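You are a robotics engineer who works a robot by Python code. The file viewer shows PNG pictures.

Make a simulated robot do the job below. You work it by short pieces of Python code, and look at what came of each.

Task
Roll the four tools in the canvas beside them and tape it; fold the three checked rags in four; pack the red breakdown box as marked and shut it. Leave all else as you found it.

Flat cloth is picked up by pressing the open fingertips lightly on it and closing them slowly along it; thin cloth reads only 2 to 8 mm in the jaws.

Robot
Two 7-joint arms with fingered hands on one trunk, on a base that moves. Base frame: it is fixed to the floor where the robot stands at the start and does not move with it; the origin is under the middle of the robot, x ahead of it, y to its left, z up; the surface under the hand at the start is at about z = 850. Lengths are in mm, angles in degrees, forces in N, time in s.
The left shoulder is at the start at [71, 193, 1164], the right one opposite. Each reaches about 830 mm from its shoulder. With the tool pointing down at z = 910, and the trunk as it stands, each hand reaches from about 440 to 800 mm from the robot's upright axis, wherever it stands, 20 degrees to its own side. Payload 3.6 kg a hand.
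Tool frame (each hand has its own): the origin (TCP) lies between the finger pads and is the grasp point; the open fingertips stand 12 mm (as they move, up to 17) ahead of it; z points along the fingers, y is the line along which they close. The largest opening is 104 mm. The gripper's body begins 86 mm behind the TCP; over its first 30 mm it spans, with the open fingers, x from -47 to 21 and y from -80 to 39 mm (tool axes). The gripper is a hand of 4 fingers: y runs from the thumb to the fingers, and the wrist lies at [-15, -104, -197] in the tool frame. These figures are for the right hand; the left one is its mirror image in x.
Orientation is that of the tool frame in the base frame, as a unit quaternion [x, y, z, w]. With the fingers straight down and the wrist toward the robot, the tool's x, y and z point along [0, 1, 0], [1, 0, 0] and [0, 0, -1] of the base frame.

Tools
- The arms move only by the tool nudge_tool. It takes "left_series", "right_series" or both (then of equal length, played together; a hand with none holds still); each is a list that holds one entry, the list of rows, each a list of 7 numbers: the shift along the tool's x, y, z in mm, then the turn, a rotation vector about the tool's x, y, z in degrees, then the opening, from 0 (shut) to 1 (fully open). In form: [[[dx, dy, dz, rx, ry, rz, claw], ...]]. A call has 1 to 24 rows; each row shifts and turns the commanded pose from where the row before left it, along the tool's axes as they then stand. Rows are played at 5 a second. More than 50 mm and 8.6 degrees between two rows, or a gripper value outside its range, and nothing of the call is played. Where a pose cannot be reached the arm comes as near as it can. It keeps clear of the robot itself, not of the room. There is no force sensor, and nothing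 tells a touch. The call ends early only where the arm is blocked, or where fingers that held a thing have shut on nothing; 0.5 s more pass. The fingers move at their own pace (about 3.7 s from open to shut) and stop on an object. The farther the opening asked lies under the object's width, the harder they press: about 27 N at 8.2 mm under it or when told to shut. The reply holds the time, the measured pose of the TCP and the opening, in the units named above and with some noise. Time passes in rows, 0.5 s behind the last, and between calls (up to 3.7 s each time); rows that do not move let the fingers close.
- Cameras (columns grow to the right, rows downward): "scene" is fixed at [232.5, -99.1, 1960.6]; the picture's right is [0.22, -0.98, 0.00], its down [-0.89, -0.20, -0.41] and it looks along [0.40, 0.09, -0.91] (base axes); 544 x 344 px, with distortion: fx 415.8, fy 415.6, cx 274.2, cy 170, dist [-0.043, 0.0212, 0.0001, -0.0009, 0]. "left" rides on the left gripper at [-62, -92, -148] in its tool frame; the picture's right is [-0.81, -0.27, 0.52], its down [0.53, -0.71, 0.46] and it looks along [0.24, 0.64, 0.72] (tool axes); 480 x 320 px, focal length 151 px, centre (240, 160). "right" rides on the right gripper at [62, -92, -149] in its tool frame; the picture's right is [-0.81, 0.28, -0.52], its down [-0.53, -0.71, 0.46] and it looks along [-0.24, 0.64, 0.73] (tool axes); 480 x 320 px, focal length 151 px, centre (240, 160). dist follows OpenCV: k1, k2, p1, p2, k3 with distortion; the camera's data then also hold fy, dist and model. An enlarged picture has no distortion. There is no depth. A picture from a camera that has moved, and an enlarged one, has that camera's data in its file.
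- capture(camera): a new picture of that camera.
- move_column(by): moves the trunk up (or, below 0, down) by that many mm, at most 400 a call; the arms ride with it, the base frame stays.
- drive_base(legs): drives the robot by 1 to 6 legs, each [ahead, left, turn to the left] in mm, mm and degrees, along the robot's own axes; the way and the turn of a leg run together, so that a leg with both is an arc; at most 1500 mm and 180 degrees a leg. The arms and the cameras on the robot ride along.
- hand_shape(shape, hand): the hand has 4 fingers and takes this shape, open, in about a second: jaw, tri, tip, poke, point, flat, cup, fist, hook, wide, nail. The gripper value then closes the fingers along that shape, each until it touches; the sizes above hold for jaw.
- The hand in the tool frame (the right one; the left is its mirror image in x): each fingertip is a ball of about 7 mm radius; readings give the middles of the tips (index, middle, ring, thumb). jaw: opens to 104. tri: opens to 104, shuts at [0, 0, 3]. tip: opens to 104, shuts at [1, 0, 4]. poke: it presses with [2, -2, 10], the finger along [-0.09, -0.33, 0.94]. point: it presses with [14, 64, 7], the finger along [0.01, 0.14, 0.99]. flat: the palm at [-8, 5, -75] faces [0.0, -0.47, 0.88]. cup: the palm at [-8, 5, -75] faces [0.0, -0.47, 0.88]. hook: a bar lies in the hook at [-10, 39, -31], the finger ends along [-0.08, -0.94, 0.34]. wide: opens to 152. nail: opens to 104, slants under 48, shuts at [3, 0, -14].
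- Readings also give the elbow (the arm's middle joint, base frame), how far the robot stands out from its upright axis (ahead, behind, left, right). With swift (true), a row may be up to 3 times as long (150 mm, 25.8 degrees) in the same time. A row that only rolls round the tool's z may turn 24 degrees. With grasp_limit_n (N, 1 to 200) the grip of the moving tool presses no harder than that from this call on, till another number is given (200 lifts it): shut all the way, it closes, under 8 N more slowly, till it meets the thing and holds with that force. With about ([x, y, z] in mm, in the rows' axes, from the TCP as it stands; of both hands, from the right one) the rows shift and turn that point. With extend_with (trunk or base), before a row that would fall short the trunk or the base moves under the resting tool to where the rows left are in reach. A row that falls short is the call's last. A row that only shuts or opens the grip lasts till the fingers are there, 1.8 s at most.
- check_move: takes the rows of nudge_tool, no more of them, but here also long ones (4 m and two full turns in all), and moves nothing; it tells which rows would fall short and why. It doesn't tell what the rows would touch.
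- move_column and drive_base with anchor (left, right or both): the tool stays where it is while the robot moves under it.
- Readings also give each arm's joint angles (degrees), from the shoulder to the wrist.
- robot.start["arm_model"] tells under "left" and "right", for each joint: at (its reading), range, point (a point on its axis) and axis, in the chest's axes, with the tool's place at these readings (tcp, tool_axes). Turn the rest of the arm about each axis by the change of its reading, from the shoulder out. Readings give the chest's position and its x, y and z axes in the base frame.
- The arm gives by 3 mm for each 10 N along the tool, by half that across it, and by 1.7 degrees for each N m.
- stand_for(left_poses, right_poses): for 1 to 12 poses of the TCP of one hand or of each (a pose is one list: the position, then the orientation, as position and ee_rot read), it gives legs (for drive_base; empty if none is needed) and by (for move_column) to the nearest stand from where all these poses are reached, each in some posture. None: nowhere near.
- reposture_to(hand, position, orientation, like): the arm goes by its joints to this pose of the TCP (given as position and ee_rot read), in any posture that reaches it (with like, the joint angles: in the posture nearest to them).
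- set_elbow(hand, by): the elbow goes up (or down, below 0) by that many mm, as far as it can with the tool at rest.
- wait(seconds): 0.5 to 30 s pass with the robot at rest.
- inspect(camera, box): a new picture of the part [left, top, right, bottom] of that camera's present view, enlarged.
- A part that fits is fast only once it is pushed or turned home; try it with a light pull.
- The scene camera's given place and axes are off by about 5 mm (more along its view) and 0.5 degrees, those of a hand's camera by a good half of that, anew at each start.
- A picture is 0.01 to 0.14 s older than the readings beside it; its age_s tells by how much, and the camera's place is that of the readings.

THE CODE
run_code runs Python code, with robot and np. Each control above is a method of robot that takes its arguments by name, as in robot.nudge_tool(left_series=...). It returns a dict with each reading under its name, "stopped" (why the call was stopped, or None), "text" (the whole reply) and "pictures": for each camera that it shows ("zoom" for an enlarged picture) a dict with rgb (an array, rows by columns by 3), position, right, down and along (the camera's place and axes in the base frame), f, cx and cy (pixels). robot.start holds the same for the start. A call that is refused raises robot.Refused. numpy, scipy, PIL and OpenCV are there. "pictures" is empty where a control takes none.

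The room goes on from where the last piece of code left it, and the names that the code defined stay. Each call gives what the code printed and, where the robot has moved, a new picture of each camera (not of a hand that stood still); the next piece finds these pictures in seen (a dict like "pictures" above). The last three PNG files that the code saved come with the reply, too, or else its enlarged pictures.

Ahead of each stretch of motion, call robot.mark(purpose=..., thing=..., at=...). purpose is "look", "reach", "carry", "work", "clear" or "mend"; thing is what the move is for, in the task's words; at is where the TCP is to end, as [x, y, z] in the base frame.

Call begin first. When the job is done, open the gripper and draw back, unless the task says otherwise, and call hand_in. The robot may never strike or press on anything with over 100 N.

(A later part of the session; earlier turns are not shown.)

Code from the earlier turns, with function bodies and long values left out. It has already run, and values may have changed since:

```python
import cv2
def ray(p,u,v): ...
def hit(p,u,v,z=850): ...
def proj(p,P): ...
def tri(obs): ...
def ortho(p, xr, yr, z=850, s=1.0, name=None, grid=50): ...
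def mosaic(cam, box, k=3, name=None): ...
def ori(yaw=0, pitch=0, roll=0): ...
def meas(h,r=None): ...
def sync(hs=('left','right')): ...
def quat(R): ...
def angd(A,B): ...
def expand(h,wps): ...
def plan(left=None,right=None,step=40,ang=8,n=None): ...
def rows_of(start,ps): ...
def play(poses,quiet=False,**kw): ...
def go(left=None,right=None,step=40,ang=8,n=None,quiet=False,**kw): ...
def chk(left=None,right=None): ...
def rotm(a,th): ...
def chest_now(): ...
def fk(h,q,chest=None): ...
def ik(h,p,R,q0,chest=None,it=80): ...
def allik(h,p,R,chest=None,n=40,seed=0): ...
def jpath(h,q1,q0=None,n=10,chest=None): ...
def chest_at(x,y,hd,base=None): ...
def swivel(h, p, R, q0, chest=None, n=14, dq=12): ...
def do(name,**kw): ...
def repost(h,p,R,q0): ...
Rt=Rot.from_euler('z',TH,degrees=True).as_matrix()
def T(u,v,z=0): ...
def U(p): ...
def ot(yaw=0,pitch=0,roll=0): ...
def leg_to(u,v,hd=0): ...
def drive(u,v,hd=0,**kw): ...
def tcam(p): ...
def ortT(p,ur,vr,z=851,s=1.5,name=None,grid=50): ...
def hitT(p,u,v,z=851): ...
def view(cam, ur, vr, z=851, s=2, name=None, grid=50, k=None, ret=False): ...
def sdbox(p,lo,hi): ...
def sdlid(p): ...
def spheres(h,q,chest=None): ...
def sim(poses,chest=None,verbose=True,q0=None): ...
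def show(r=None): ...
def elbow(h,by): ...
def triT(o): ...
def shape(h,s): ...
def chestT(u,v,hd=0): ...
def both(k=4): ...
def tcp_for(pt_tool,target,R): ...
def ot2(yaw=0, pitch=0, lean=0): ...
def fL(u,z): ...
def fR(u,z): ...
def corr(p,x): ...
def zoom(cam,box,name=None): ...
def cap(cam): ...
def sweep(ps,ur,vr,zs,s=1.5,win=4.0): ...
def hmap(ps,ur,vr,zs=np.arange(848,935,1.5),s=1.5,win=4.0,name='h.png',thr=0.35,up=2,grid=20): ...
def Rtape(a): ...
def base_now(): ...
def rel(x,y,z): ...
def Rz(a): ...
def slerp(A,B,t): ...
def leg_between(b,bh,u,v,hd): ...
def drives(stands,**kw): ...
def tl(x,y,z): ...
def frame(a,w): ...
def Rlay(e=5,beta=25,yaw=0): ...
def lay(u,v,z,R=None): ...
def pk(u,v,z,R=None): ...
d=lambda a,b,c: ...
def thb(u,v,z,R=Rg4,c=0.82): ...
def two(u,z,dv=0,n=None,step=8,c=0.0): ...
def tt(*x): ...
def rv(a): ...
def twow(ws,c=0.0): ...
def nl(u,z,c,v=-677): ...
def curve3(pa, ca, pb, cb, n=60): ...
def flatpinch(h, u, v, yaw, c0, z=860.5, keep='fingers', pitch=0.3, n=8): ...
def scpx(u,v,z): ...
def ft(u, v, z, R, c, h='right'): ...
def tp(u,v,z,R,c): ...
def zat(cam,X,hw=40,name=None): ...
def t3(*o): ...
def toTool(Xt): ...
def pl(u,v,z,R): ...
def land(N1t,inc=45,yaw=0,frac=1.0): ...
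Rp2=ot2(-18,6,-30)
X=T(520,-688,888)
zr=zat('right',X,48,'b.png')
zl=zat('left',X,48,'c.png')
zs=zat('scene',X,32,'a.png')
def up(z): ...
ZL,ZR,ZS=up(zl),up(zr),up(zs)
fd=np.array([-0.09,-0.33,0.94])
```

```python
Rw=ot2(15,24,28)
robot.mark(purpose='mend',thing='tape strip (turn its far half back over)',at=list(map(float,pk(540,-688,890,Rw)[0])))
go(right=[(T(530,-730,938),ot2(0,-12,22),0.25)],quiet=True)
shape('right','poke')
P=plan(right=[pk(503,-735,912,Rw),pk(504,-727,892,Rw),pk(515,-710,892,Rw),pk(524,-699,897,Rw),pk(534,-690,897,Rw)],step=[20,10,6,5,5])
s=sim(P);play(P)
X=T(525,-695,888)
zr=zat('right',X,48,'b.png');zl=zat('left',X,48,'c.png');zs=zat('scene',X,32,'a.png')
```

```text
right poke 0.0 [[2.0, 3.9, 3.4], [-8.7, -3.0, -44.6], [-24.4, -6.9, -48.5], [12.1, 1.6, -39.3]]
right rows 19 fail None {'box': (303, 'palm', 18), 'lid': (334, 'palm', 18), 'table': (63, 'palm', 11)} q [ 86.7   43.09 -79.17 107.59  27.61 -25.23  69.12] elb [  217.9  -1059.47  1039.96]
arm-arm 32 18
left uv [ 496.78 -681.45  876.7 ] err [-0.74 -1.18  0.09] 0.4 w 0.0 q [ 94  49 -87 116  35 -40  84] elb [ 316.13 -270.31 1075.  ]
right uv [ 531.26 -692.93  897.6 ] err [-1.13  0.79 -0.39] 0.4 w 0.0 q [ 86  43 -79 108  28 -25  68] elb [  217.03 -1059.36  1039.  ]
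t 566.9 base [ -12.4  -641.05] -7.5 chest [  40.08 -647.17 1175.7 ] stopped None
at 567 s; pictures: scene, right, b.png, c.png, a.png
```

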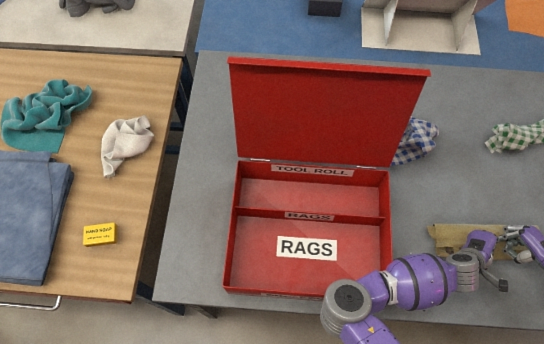

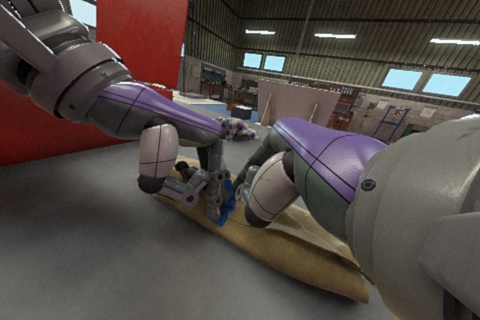

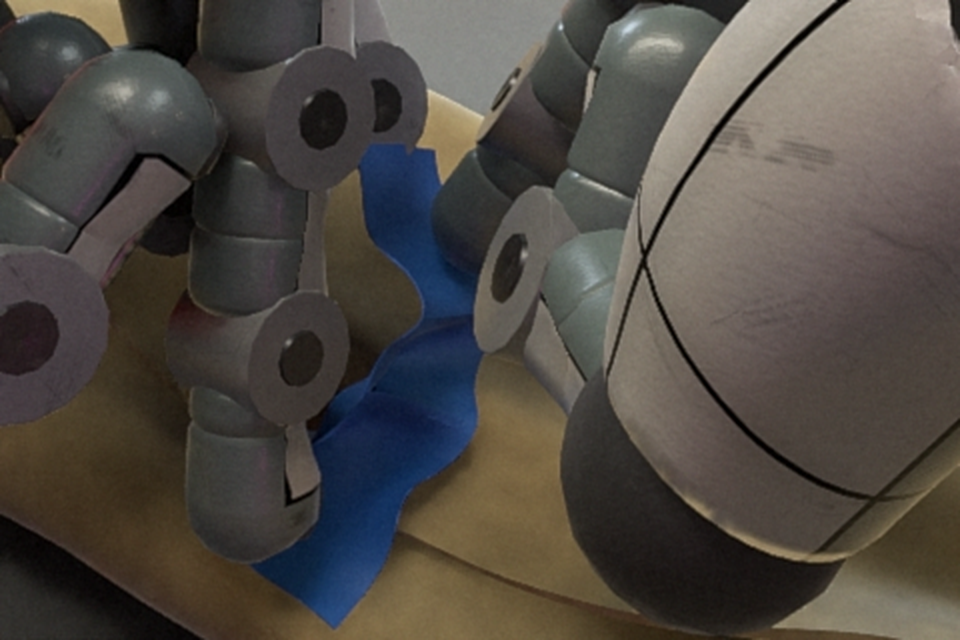

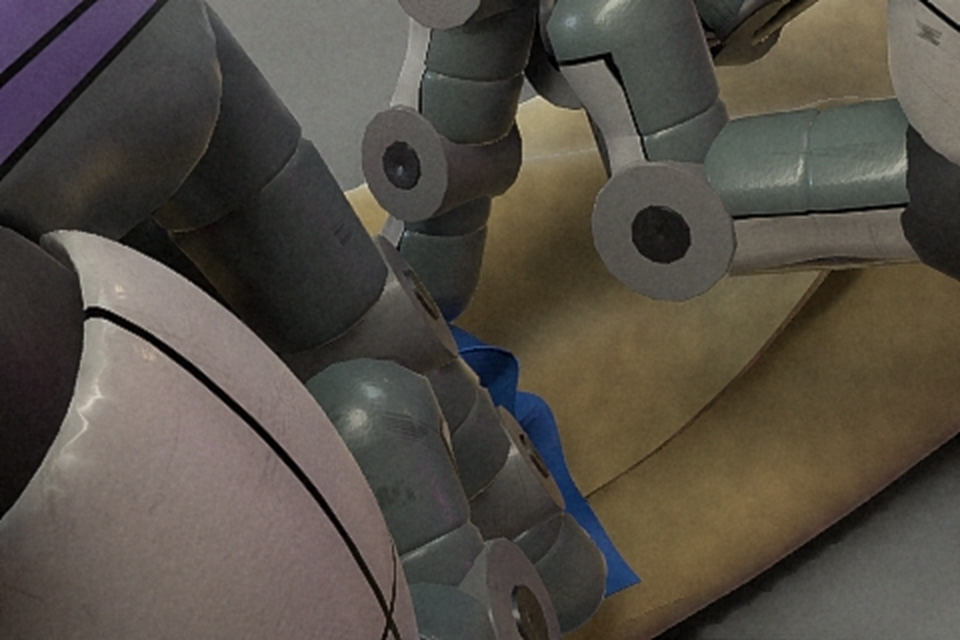

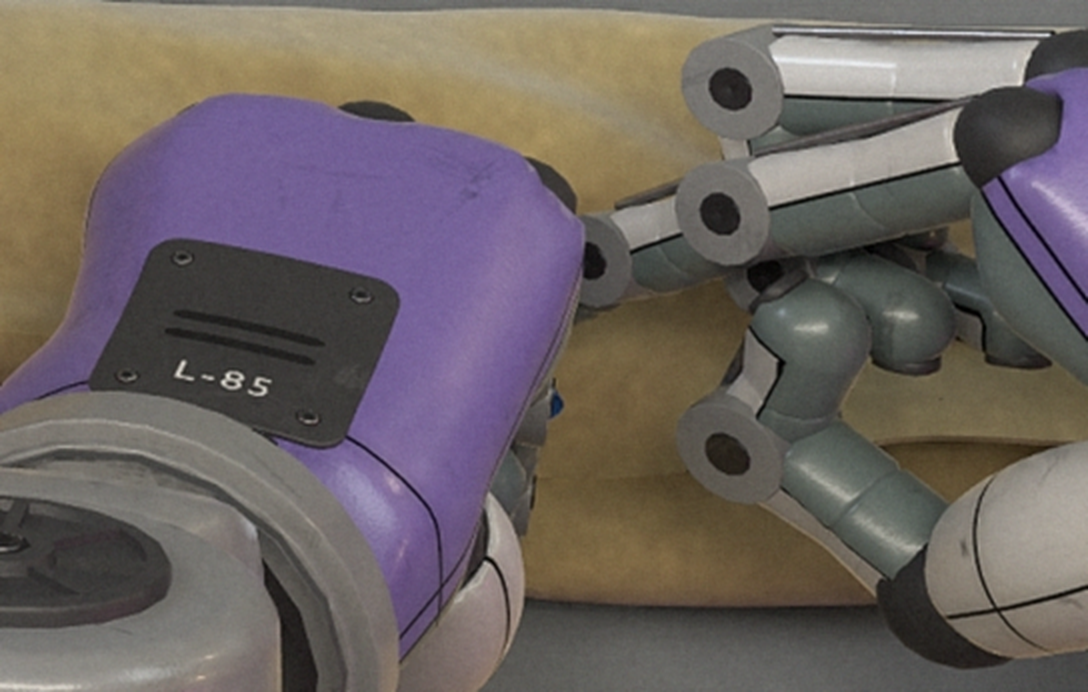

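```python
robot.mark(purpose='work',thing='tape strip (press its far half)',at=list(map(float,pk(540,-682,882,Rw)[0])))
P=plan(right=[pk(538,-683,893,Rw),pk(541,-682,881,Rw)],step=[4,3])
s=sim(P);play(P)
X=T(525,-690,885)
zr=zat('right',X,48,'b.png');zl=zat('left',X,48,'c.png')
```

```text
right rows 8 fail None {'box': (295, 'palm', 6), 'lid': (326, 'palm', 7), 'table': (52, 'palm', 7)} q [ 84.26  40.4  -78.26 104.09  26.4  -24.15  67.85] elb [  221.47 -1047.98  1027.8 ]
arm-arm 23 7
left uv [ 496.57 -681.52  876.8 ] err [-0.95 -1.25  0.19] 0.4 w 0.0 q [ 94  49 -87 116  35 -40  84] elb [ 316.13 -270.31 1075.  ]
right uv [ 538.01 -685.05  881.5 ] err [-1.38  0.67 -0.49] 0.3 w 0.0 q [ 84  40 -78 104  27 -24  67] elb [  220.8 -1047.8  1027. ]
t 568.8 base [ -12.4  -641.05] -7.5 chest [  39.86 -647.24 1175.7 ] stopped None
at 569 s; pictures: scene, right, b.png, c.png
```

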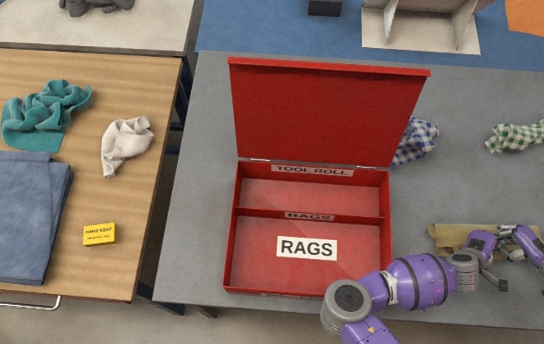

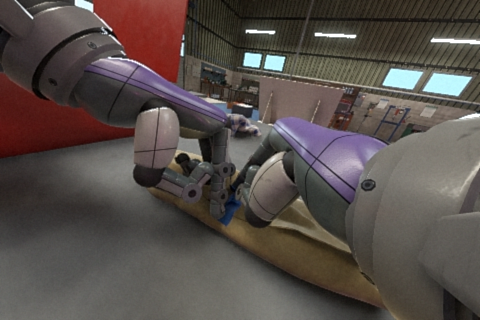

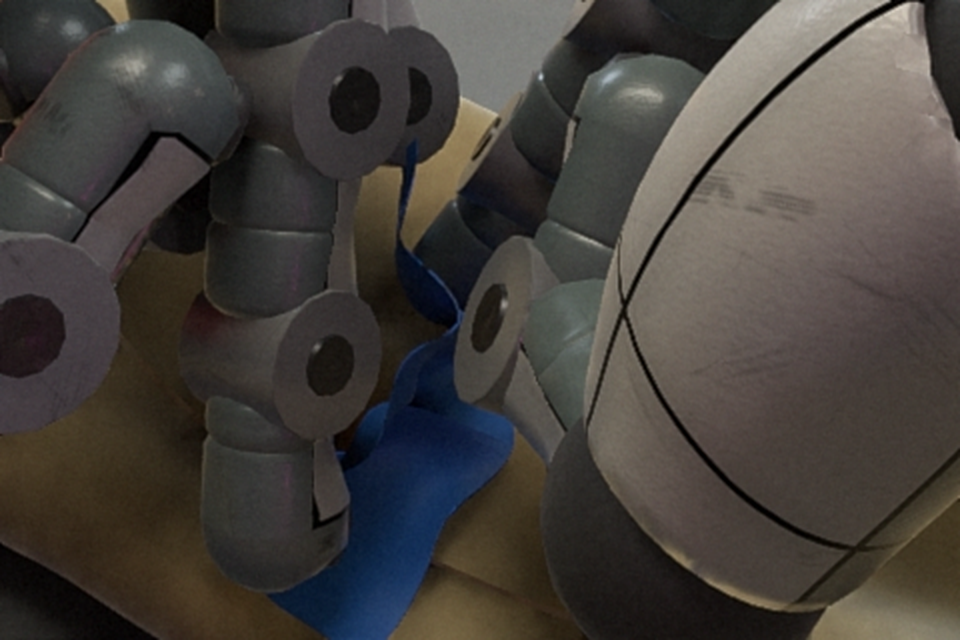

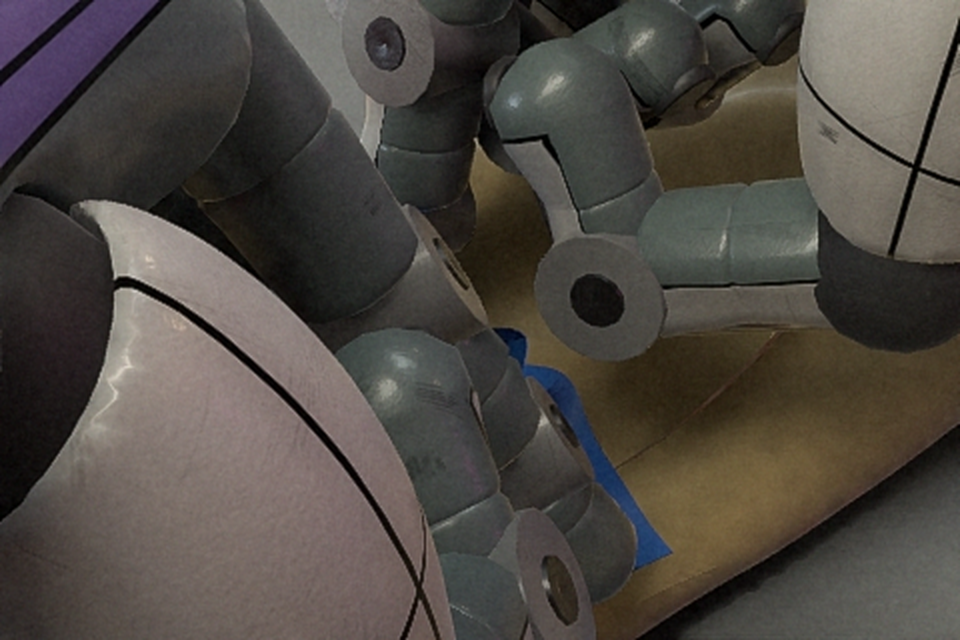

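```python
robot.mark(purpose='clear',thing='tape strip',at=list(map(float,pl(500,-600,935,ot2(-18,6,-15))[0])))
Rd=ot2(10,16,12)
P=plan(left=[pl(497,-682,900,Rp2),pl(500,-650,925,ot2(-18,6,-24)),pl(510,-570,940,ot2(-18,6,-12))],right=[pk(541,-686,902,Rw),pk(538,-692,918,slerp(Rw,Rd,0.5)),pk(535,-695,925,Rd)],step=[9,20,40])
s=sim(P);play(P)
X=T(520,-686,882)
zr=zat('right',X,48,'b.png');zl=zat('left',X,32,'c.png');zs=zat('scene',X,32,'a.png')
```

```text
left rows 9 fail None {'box': (28, 'forearm', 0), 'lid': (186, 'palm', 8), 'table': (53, 'palm', 0)} q [109.94  63.46 -89.65 125.15  50.44 -53.32  66.95] elb [ 280.82 -216.83 1142.39]
right rows 9 fail None {'box': (283, 'cam', 8), 'lid': (324, 'palm', 8), 'table': (59, 'palm', 0)} q [ 95.5   36.52 -79.29 114.18  29.28 -58.75  70.95] elb [  256.78 -1034.86  1067.51]
arm-arm 26 0
left uv [ 507.18 -567.93  943.2 ] err [-1.53 -1.    0.68] 0.2 w 0.0 q [108  64 -88 126  50 -54  67] elb [ 280.79 -216.42 1139.  ]
right uv [ 531.51 -697.93  926.1 ] err [-1.39  0.01 -1.01] 0.4 w 0.0 q [ 96  37 -80 114  30 -58  71] elb [  256.96 -1036.07  1069.  ]
t 571.2 base [ -12.41 -641.15] -7.5 chest [  40.03 -647.47 1175.7 ] stopped None
at 571 s; pictures: scene, right, left, b.png, c.png, a.png
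```

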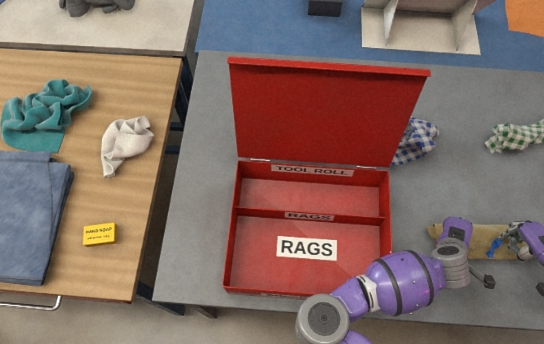

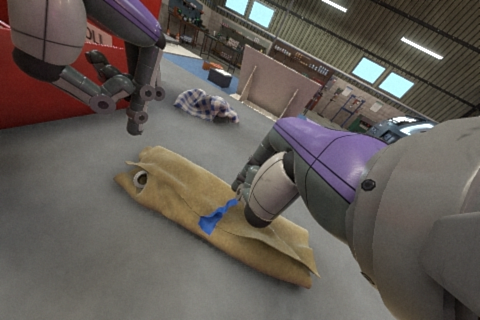

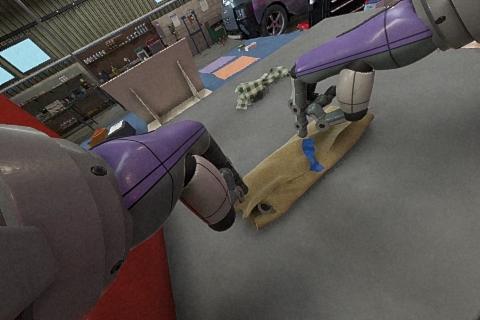

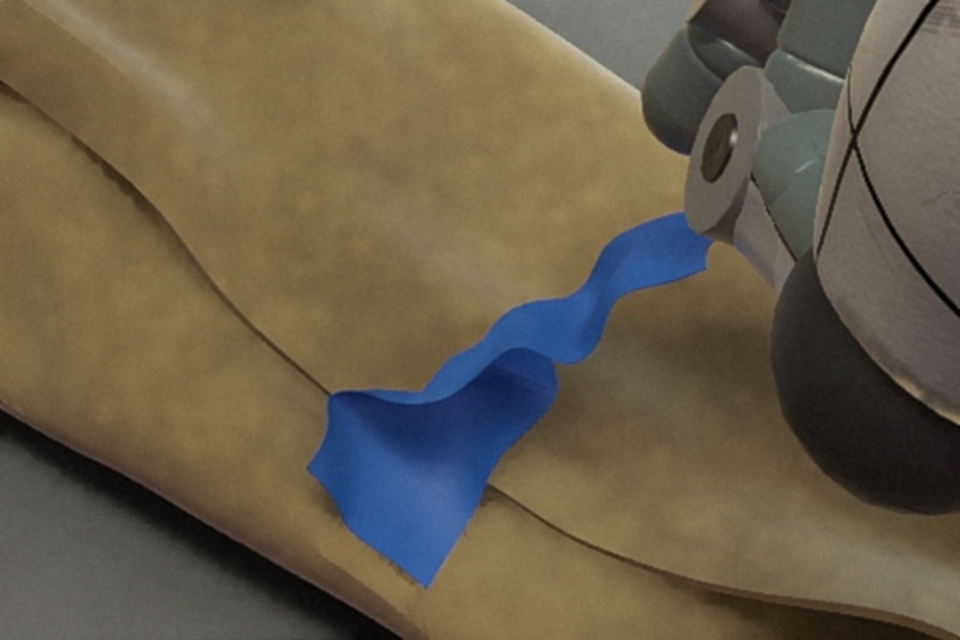

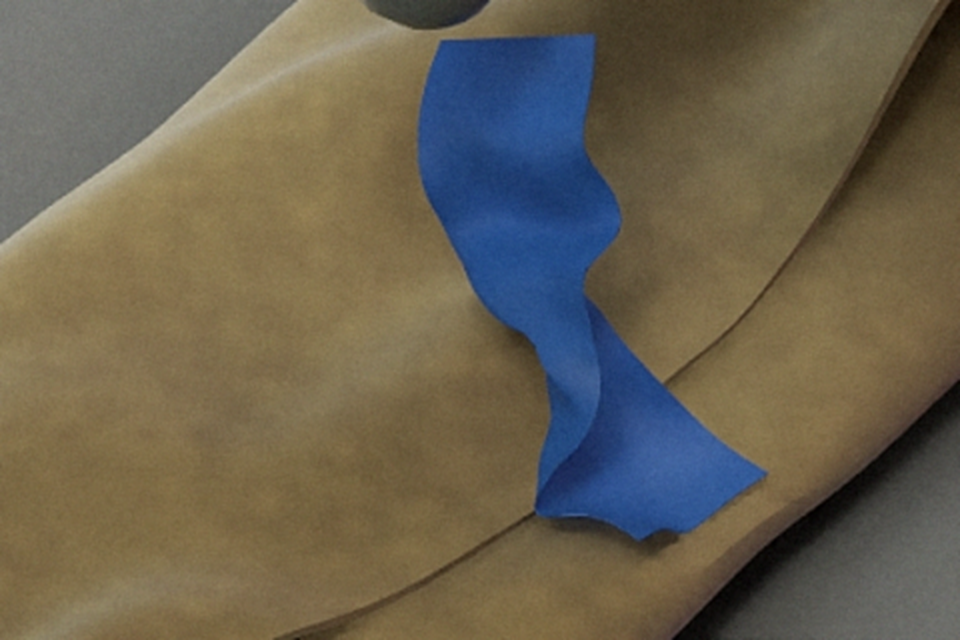

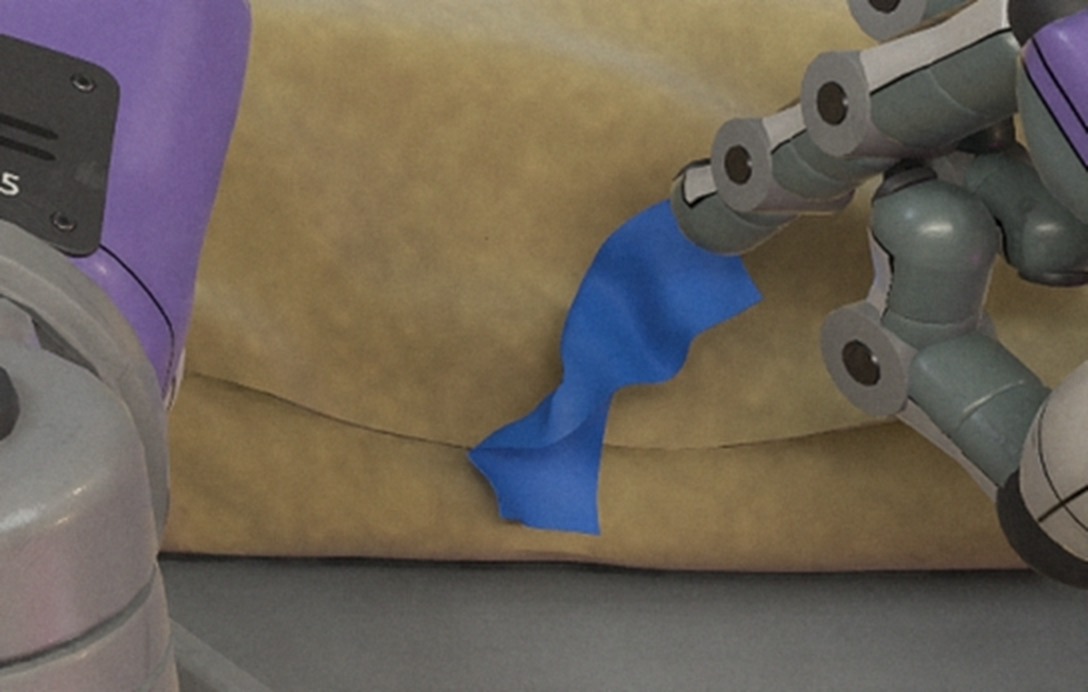

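```python
ZL,ZR,ZS=up(zl),up(zr),up(zs)
print('P2',t3((zl,595,34),(zr,706,269),(zs,762,297)))
print('P1?',t3((zl,441,41),(zr,700,213)))
for z in (885,890,895,900,905): print(z,hitT(zl,441/2,41/2,z))
print('left edge')
curve3(ZR,[(620,297),(585,358),(555,362),(515,349),(470,385),(420,403),(333,395)],ZL,[(595,34),(584,140),(620,210),(612,245),(585,280),(590,330),(602,385),(585,440),(548,475),(537,512)])
print('right edge')
curve3(ZR,[(660,217),(610,245),(575,295),(520,305)],ZL,[(441,41),(420,110),(420,175),(450,240),(480,300),(525,335)])
print('near corners',t3((zl,767,473),(zr,428,588),(zs,599,535)),t3((zl,641,541),(zr,307,468),(zs,505,519)),t3((zl,537,512),(zr,332,396),(zs,469,453)))
print('hook',t3((zl,588,297),(zr,556,378),(zs,612,388)))
```

```text
P2 (array([ 523.35, -706.15,  910.2 ]), array([2.5, 1.2, 1.5]))
P1? (array([ 538.26, -702.13,  902.94]), array([0.5, 0.5]))
885 [ 551.19 -714.93  885.  ]
890 [ 547.39 -711.26  890.  ]
895 [ 543.59 -707.58  895.  ]
900 [ 539.79 -703.91  900.  ]
905 [ 535.99 -700.23  905.  ]
left edge
(620, 297) (0.2, array([ 515.1, -698.1,  909.1]), array([588., 104.]))
(585, 358) (0.0, array([ 513.6, -698.5,  898.3]), array([605., 180.]))
(555, 362) (0.2, array([ 509.7, -695.6,  900. ]), array([615., 201.]))
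(515, 349) (0.0, array([ 505.5, -690.8,  903.6]), array([617., 225.]))
(470, 385) (0.2, array([ 507.3, -688.3,  890.8]), array([588., 313.]))
(420, 403) (0.0, array([ 502.8, -684.4,  889. ]), array([598., 367.]))
(333, 395) (0.0, array([ 496.9, -675.5,  890.4]), array([585., 440.]))
right edge
(660, 217) (0.0, array([ 535.7, -697.9,  901.7]), array([430.,  76.]))
(610, 245) (0.2, array([ 534.6, -694.3,  893.4]), array([420., 151.]))
(575, 295) (0.0, array([ 532.1, -693.7,  883.9]), array([441., 220.]))
(520, 305) (0.0, array([ 523.8, -688.2,  886.9]), array([463., 266.]))
near corners (array([ 494.71, -696.87,  868.1 ]), array([2.5, 1.2, 1.4])) (array([ 493.7 , -677.12,  877.77]), array([2.5, 1.2, 1.5])) (array([ 504.58, -674.34,  875.4 ]), array([2.4, 1.1, 1.4]))
hook (array([ 516.45, -696.23,  882.79]), array([2.8, 3.2, 0.6]))
at 571 s; pictures: none, as the robot has not moved
```

```python
Rd=ot2(10,14,14)
robot.mark(purpose='work',thing='tape strip (smooth it flat)',at=list(map(float,pk(519,-679,880,Rd)[0])))
P=plan(right=[pk(505,-712,926,Rd),pk(499,-706,892,Rd),pk(507,-691,890,Rd),pk(516,-678,889,Rd),pk(519,-677,880,Rd)],step=[20,12,6,5,3])
s=sim(P);play(P)
X=T(522,-686,882)
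zr=zat('right',X,48,'b.png');zl=zat('left',X,32,'c.png');zs=zat('scene',X,32,'a.png')
```

```text
right rows 16 fail None {'box': (262, 'cam', 15), 'lid': (316, 'palm', 14), 'table': (61, 'palm', 15)} q [ 90.64  34.63 -81.64 112.84  24.32 -56.57  74.24] elb [  253.11 -1025.38  1043.12]
arm-arm 95 11
left uv [ 507.06 -568.01  943.2 ] err [-1.65 -1.08  0.68] 0.2 w 0.0 q [108  63 -88 126  50 -54  67] elb [ 280.64 -217.41 1139.  ]
right uv [ 515.96 -679.7   881.8 ] err [-1.05  0.31 -0.31] 0.3 w 0.0 q [ 90  35 -81 113  24 -56  74] elb [  251.53 -1025.14  1042.  ]
t 574.6 base [ -12.4  -641.05] -7.5 chest [  39.88 -647.14 1176.1 ] stopped None
at 575 s; pictures: scene, right, b.png, c.png, a.png
```

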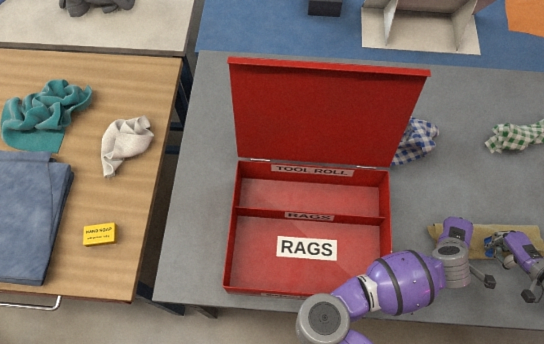

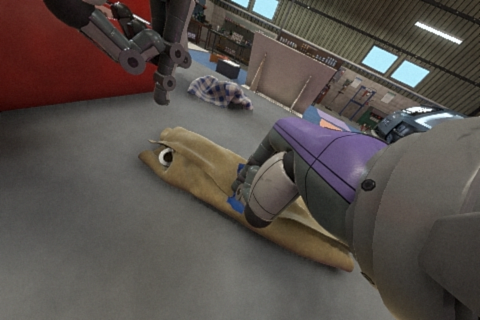

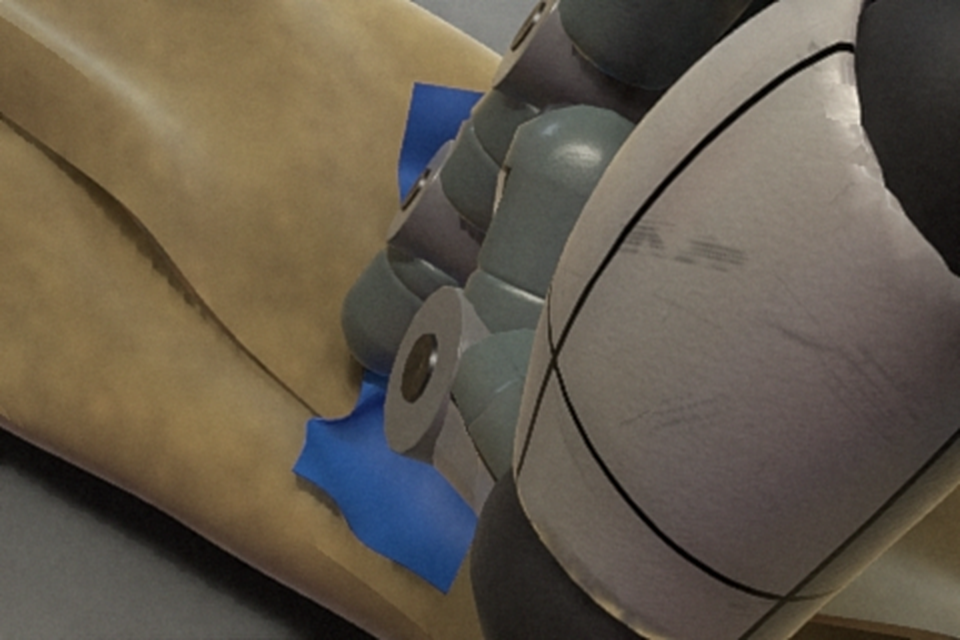

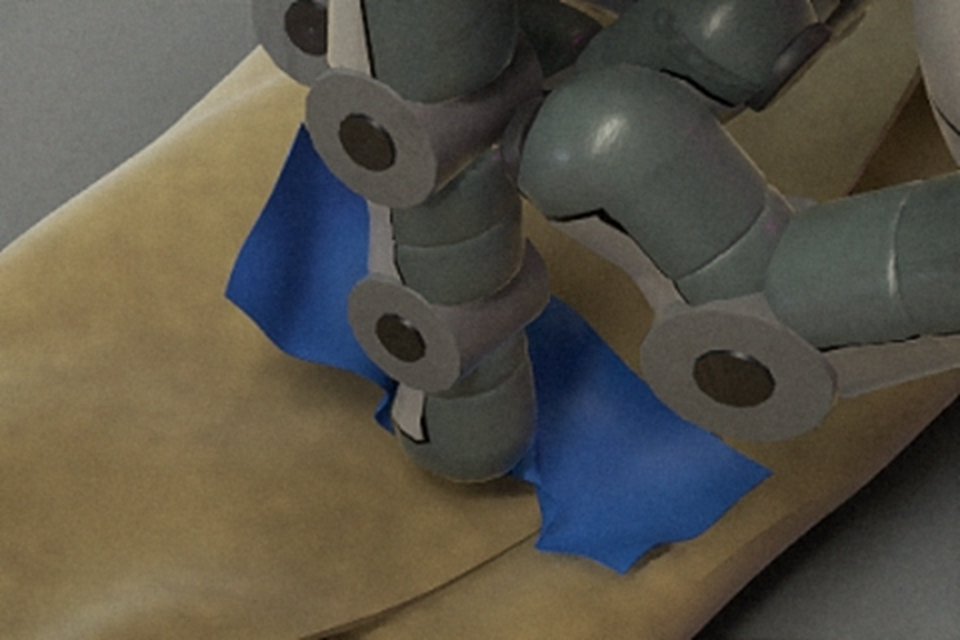

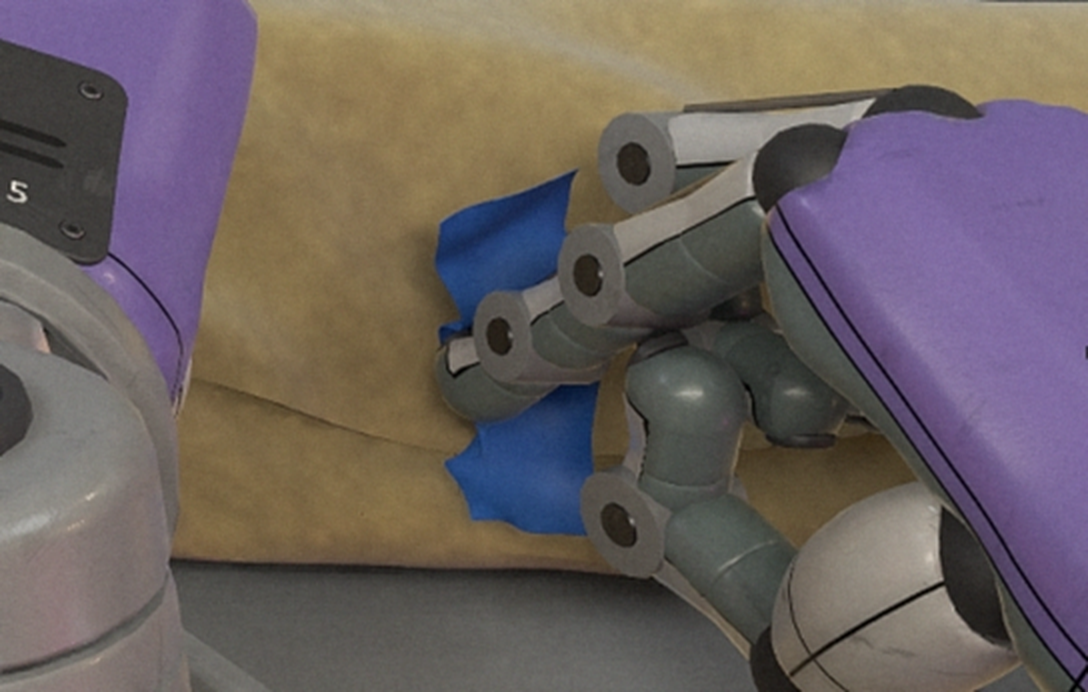

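```python
go(right=[pk(519,-678,875,Rd)],step=2.5)
go(right=[pk(519,-679,890,Rd),pk(524,-686,910,Rd)],step=[6,10])
X=T(522,-686,882)
zr=zat('right',X,48,'b.png');zl=zat('left',X,32,'c.png');zs=zat('scene',X,32,'a.png')
```

```text
left uv [ 506.85 -568.08  943.2 ] err [-1.86 -1.15  0.68] 0.2 w 0.0 q [108  63 -88 126  50 -54  67] elb [ 280.64 -217.41 1139.  ]
right uv [ 515.62 -680.66  877.7 ] err [-1.39  0.35  0.59] 0.3 w 0.0 q [ 89  35 -81 113  24 -56  74] elb [  249.41 -1025.83  1039.  ]
t 576.4 base [ -12.4  -641.05] -7.5 chest [  39.67 -647.21 1176.2 ] stopped None
left uv [ 507.05 -568.11  943.2 ] err [-1.66 -1.18  0.68] 0.2 w 0.0 q [108  63 -88 126  50 -54  67] elb [ 280.64 -217.41 1139.  ]
right uv [ 520.94 -688.24  911.7 ] err [-1.07  0.77 -0.41] 0.3 w 0.0 q [ 94  36 -80 114  30 -58  72] elb [  255.43 -1032.81  1061.  ]
t 577.9 base [ -12.4  -641.05] -7.5 chest [  39.86 -647.24 1176.1 ] stopped None
at 578 s; pictures: scene, right, b.png, c.png, a.png
```

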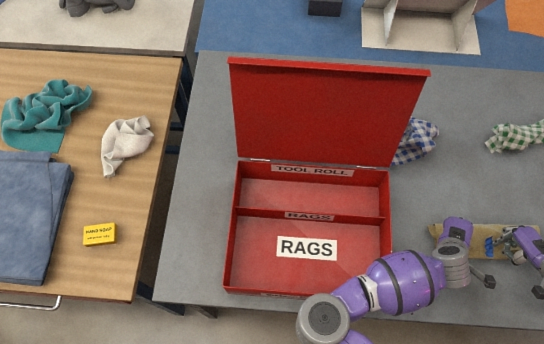

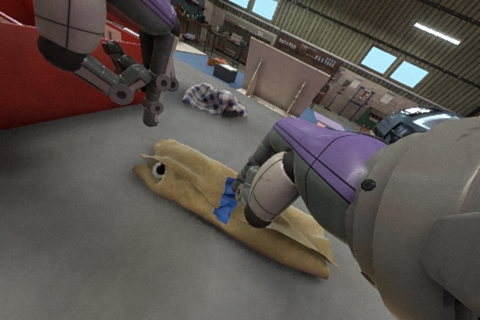

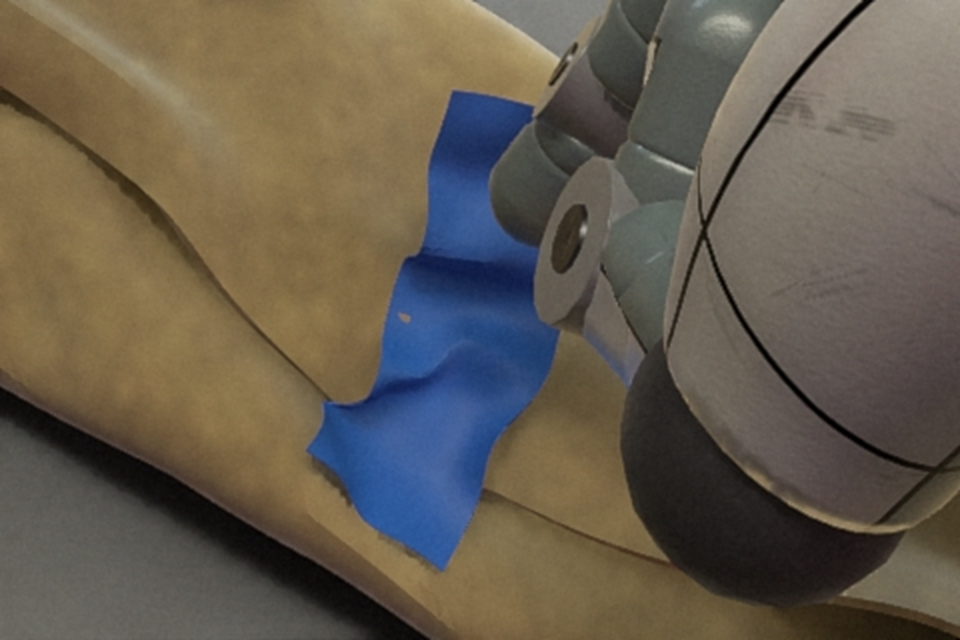

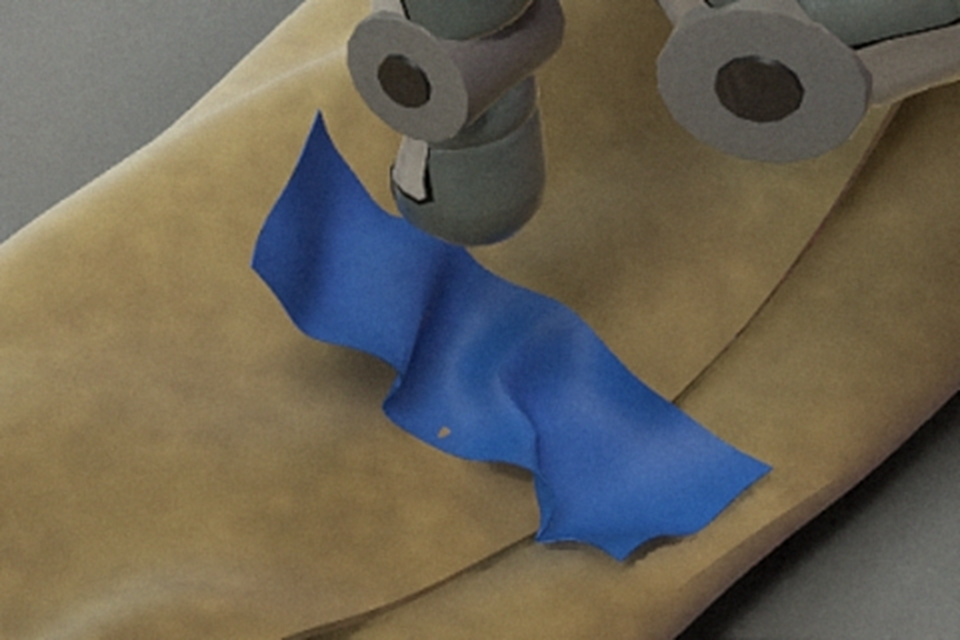

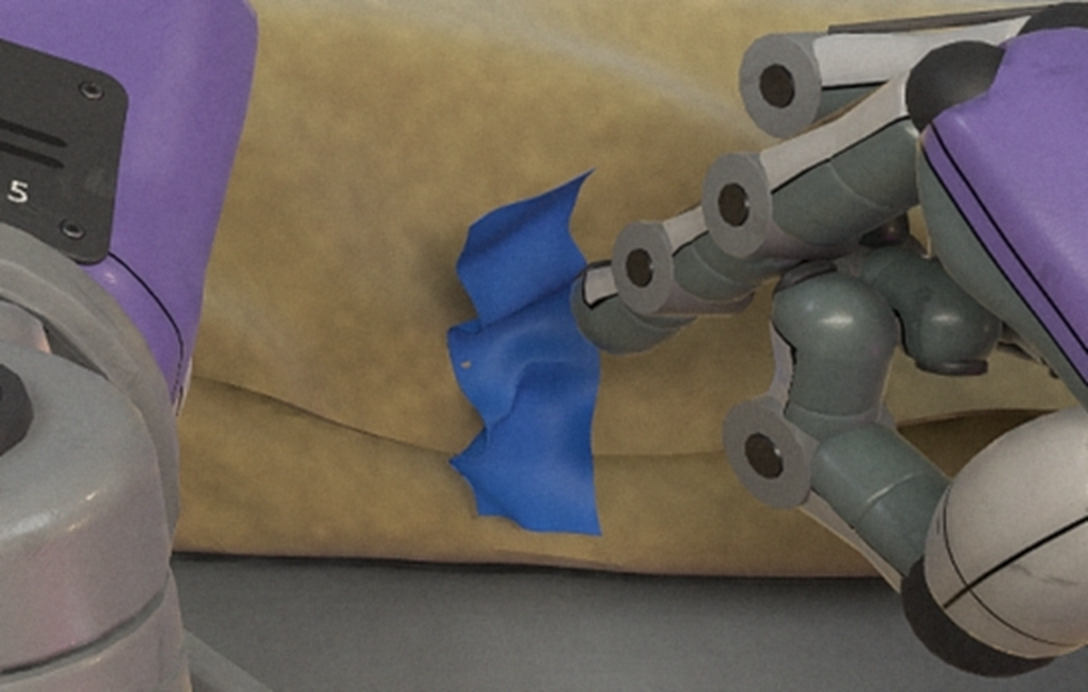

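```python
print(t3((zl,251,264),(zr,453,91),(zs,470,228)),t3((zl,319,110),(zs,595,168)))
def dab(u,v,zlow,R,hi=897,du=0):
    return [pk(u-du,v,hi,R),pk(u,v,zlow+6,R),pk(u,v,zlow,R),pk(u,v,zlow,R),pk(u,v,hi,R)]
robot.mark(purpose='work',thing='tape strip (press it down)',at=list(map(float,pk(546,-682,876,Rd)[0])))
W=[pk(526,-682,903,Rd),pk(536,-681,888,Rd),pk(537,-681,875,Rd),pk(537,-681,875,Rd),pk(537,-681,895,Rd)]
P=plan(right=W,step=[10,7,4,4,10])
s=sim(P);play(P)
X=T(522,-686,882)
zr=zat('right',X,48,'b.png');zl=zat('left',X,32,'c.png');zs=zat('scene',X,32,'a.png')
```

```text
(array([ 535.44, -666.73,  902.37]), array([2.4, 1.6, 1. ])) (array([ 550.96, -693.44,  892.12]), array([0., 0.]))
right rows 11 fail None {'box': (265, 'cam', 8), 'lid': (311, 'palm', 10), 'table': (56, 'palm', 8)} q [ 93.06  34.08 -80.72 109.98  28.44 -55.41  71.59] elb [  259.8  -1023.48  1054.02]
arm-arm 92 0
left uv [ 507.05 -568.11  942.8 ] err [-1.66 -1.18  0.28] 0.2 w 0.0 q [110  63 -89 126  50 -54  68] elb [ 280.64 -217.41 1142.  ]
right uv [ 533.47 -683.66  896.1 ] err [-1.54  0.35 -1.01] 0.3 w 0.0 q [ 93  34 -81 110  28 -55  72] elb [  259.74 -1024.36  1054.  ]
t 580.6 base [ -12.4  -641.05] -7.5 chest [  40.08 -647.17 1175.6 ] stopped None
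at 581 s; pictures: scene, right, b.png, c.png, a.png
```

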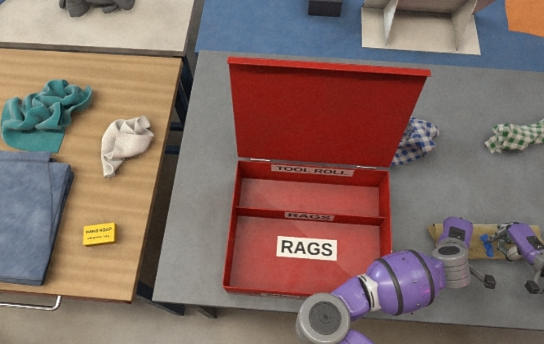

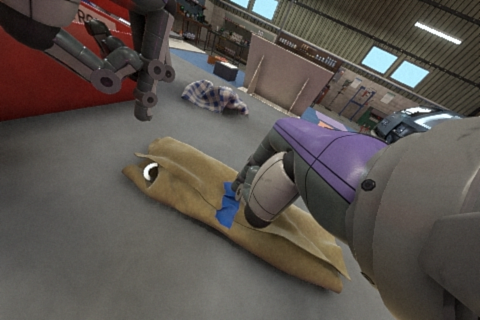

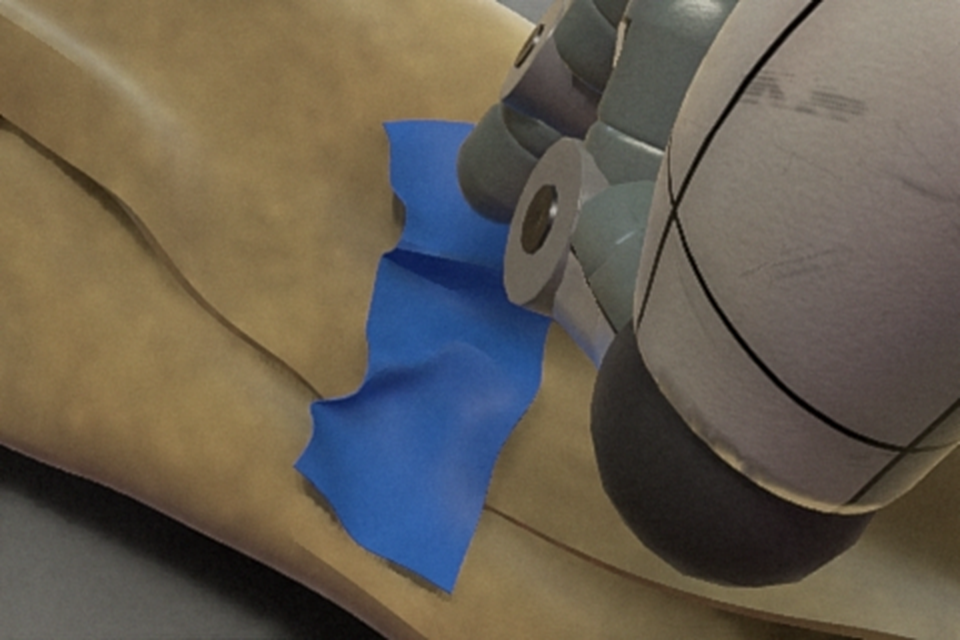

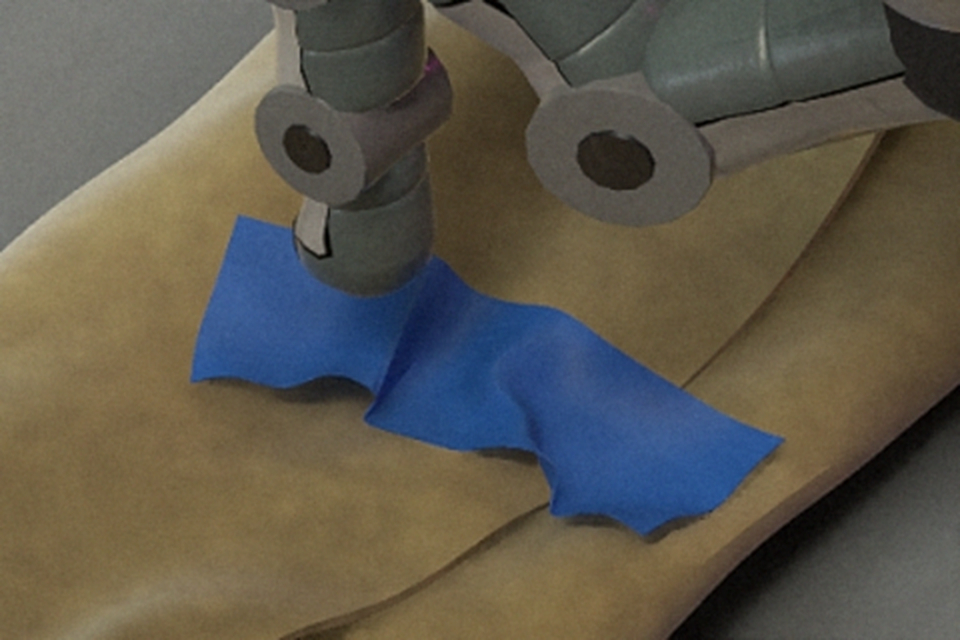

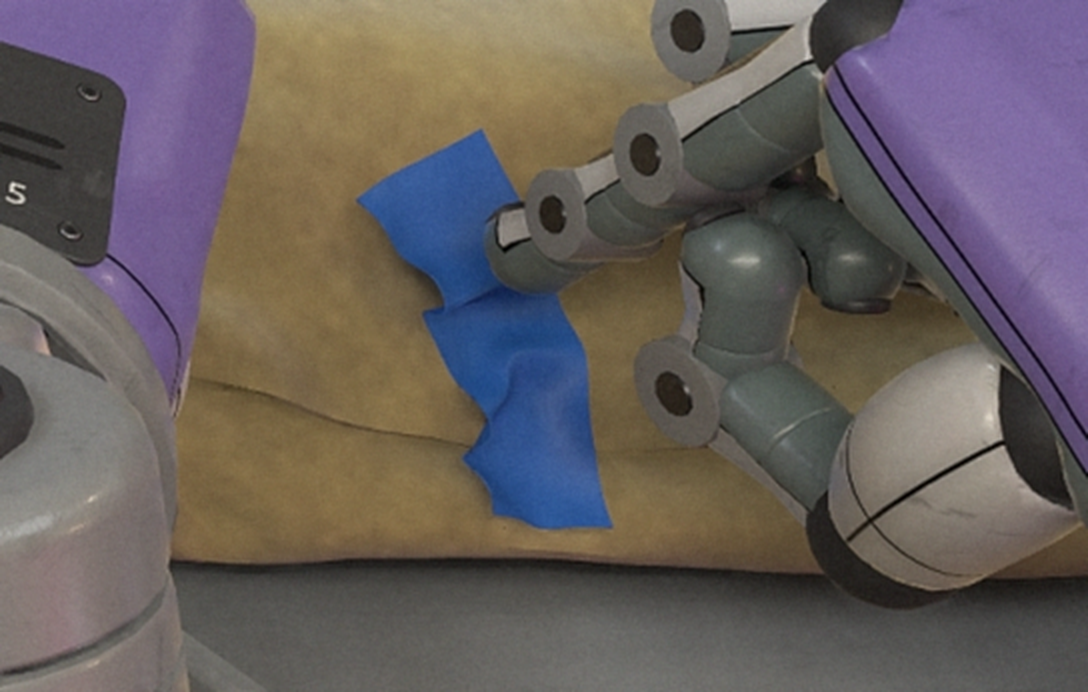

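```python
for nm,x,y,z in (('farL',357,200,879),('farR',482,129,878),('nearL',493,513,875),('nearR',612,527,870),('seamL',465,450,877),('seamR',598,452,876)): print(nm,hitT(zs,x/2,y/2,z))
W=[]
for u,v,zl_ in ((549,-670,876),(513,-689,875),(500,-692,872),(500,-682,873)):
    W+=[pk(u,v,895,Rd),pk(u,v,884,Rd),pk(u,v,zl_,Rd),pk(u,v,zl_,Rd),pk(u,v,892,Rd)]
P=plan(right=W,step=[20,12,4.5,4,12]*4)
s=sim(P)
```

```text
farL [ 546.81 -661.18  879.  ]
farR [ 560.57 -683.53  878.  ]
nearL [ 497.96 -678.    875.  ]
nearR [ 498.38 -699.2   870.  ]
seamL [ 507.34 -673.95  877.  ]
seamR [ 508.83 -695.63  876.  ]
right rows 32 fail None {'box': (254, 'cam', 3), 'lid': (296, 'palm', 6), 'table': (53, 'palm', 21)} q [ 90.92  37.15 -81.27 118.32  24.43 -59.4   75.46] elb [  246.02 -1036.15  1047.65]
arm-arm 86 0
at 581 s; pictures: none, as the robot has not moved
```

```python
W=[]
for u,v,zl_ in ((549,-674,876),(516,-689,875),(503,-693,871),(503,-683,872)):
    W+=[pk(u,v,894,Rd),pk(u,v,884,Rd),pk(u,v,zl_,Rd),pk(u,v,zl_,Rd),pk(u,v,892,Rd)]
W+=[pk(505,-700,925,Rd)]
robot.mark(purpose='work',thing='tape strip (press it down)',at=list(map(float,pk(503,-683,872,Rd)[0])))
P=plan(right=W,step=[20,12,5,4,12]*4+[20])
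play(P)
X=T(520,-686,880)
zr=zat('right',X,40,'b.png');zl=zat('left',X,32,'c.png');zs=zat('scene',X,32,'a.png')
```

```text
left uv [ 507.15 -568.12  942.8 ] err [-1.56 -1.2   0.28] 0.2 w 0.0 q [110  63 -89 126  50 -54  68] elb [ 280.64 -217.41 1142.  ]
right uv [ 501.54 -702.19  926.7 ] err [-1.47  0.82 -0.41] 0.3 w 0.0 q [ 94  40 -78 120  31 -60  72] elb [  242.7 -1050.1  1066. ]
t 588.0 base [ -12.4  -641.05] -7.5 chest [  39.96 -647.25 1175.5 ] stopped None
at 588 s; pictures: scene, right, b.png, c.png, a.png
```

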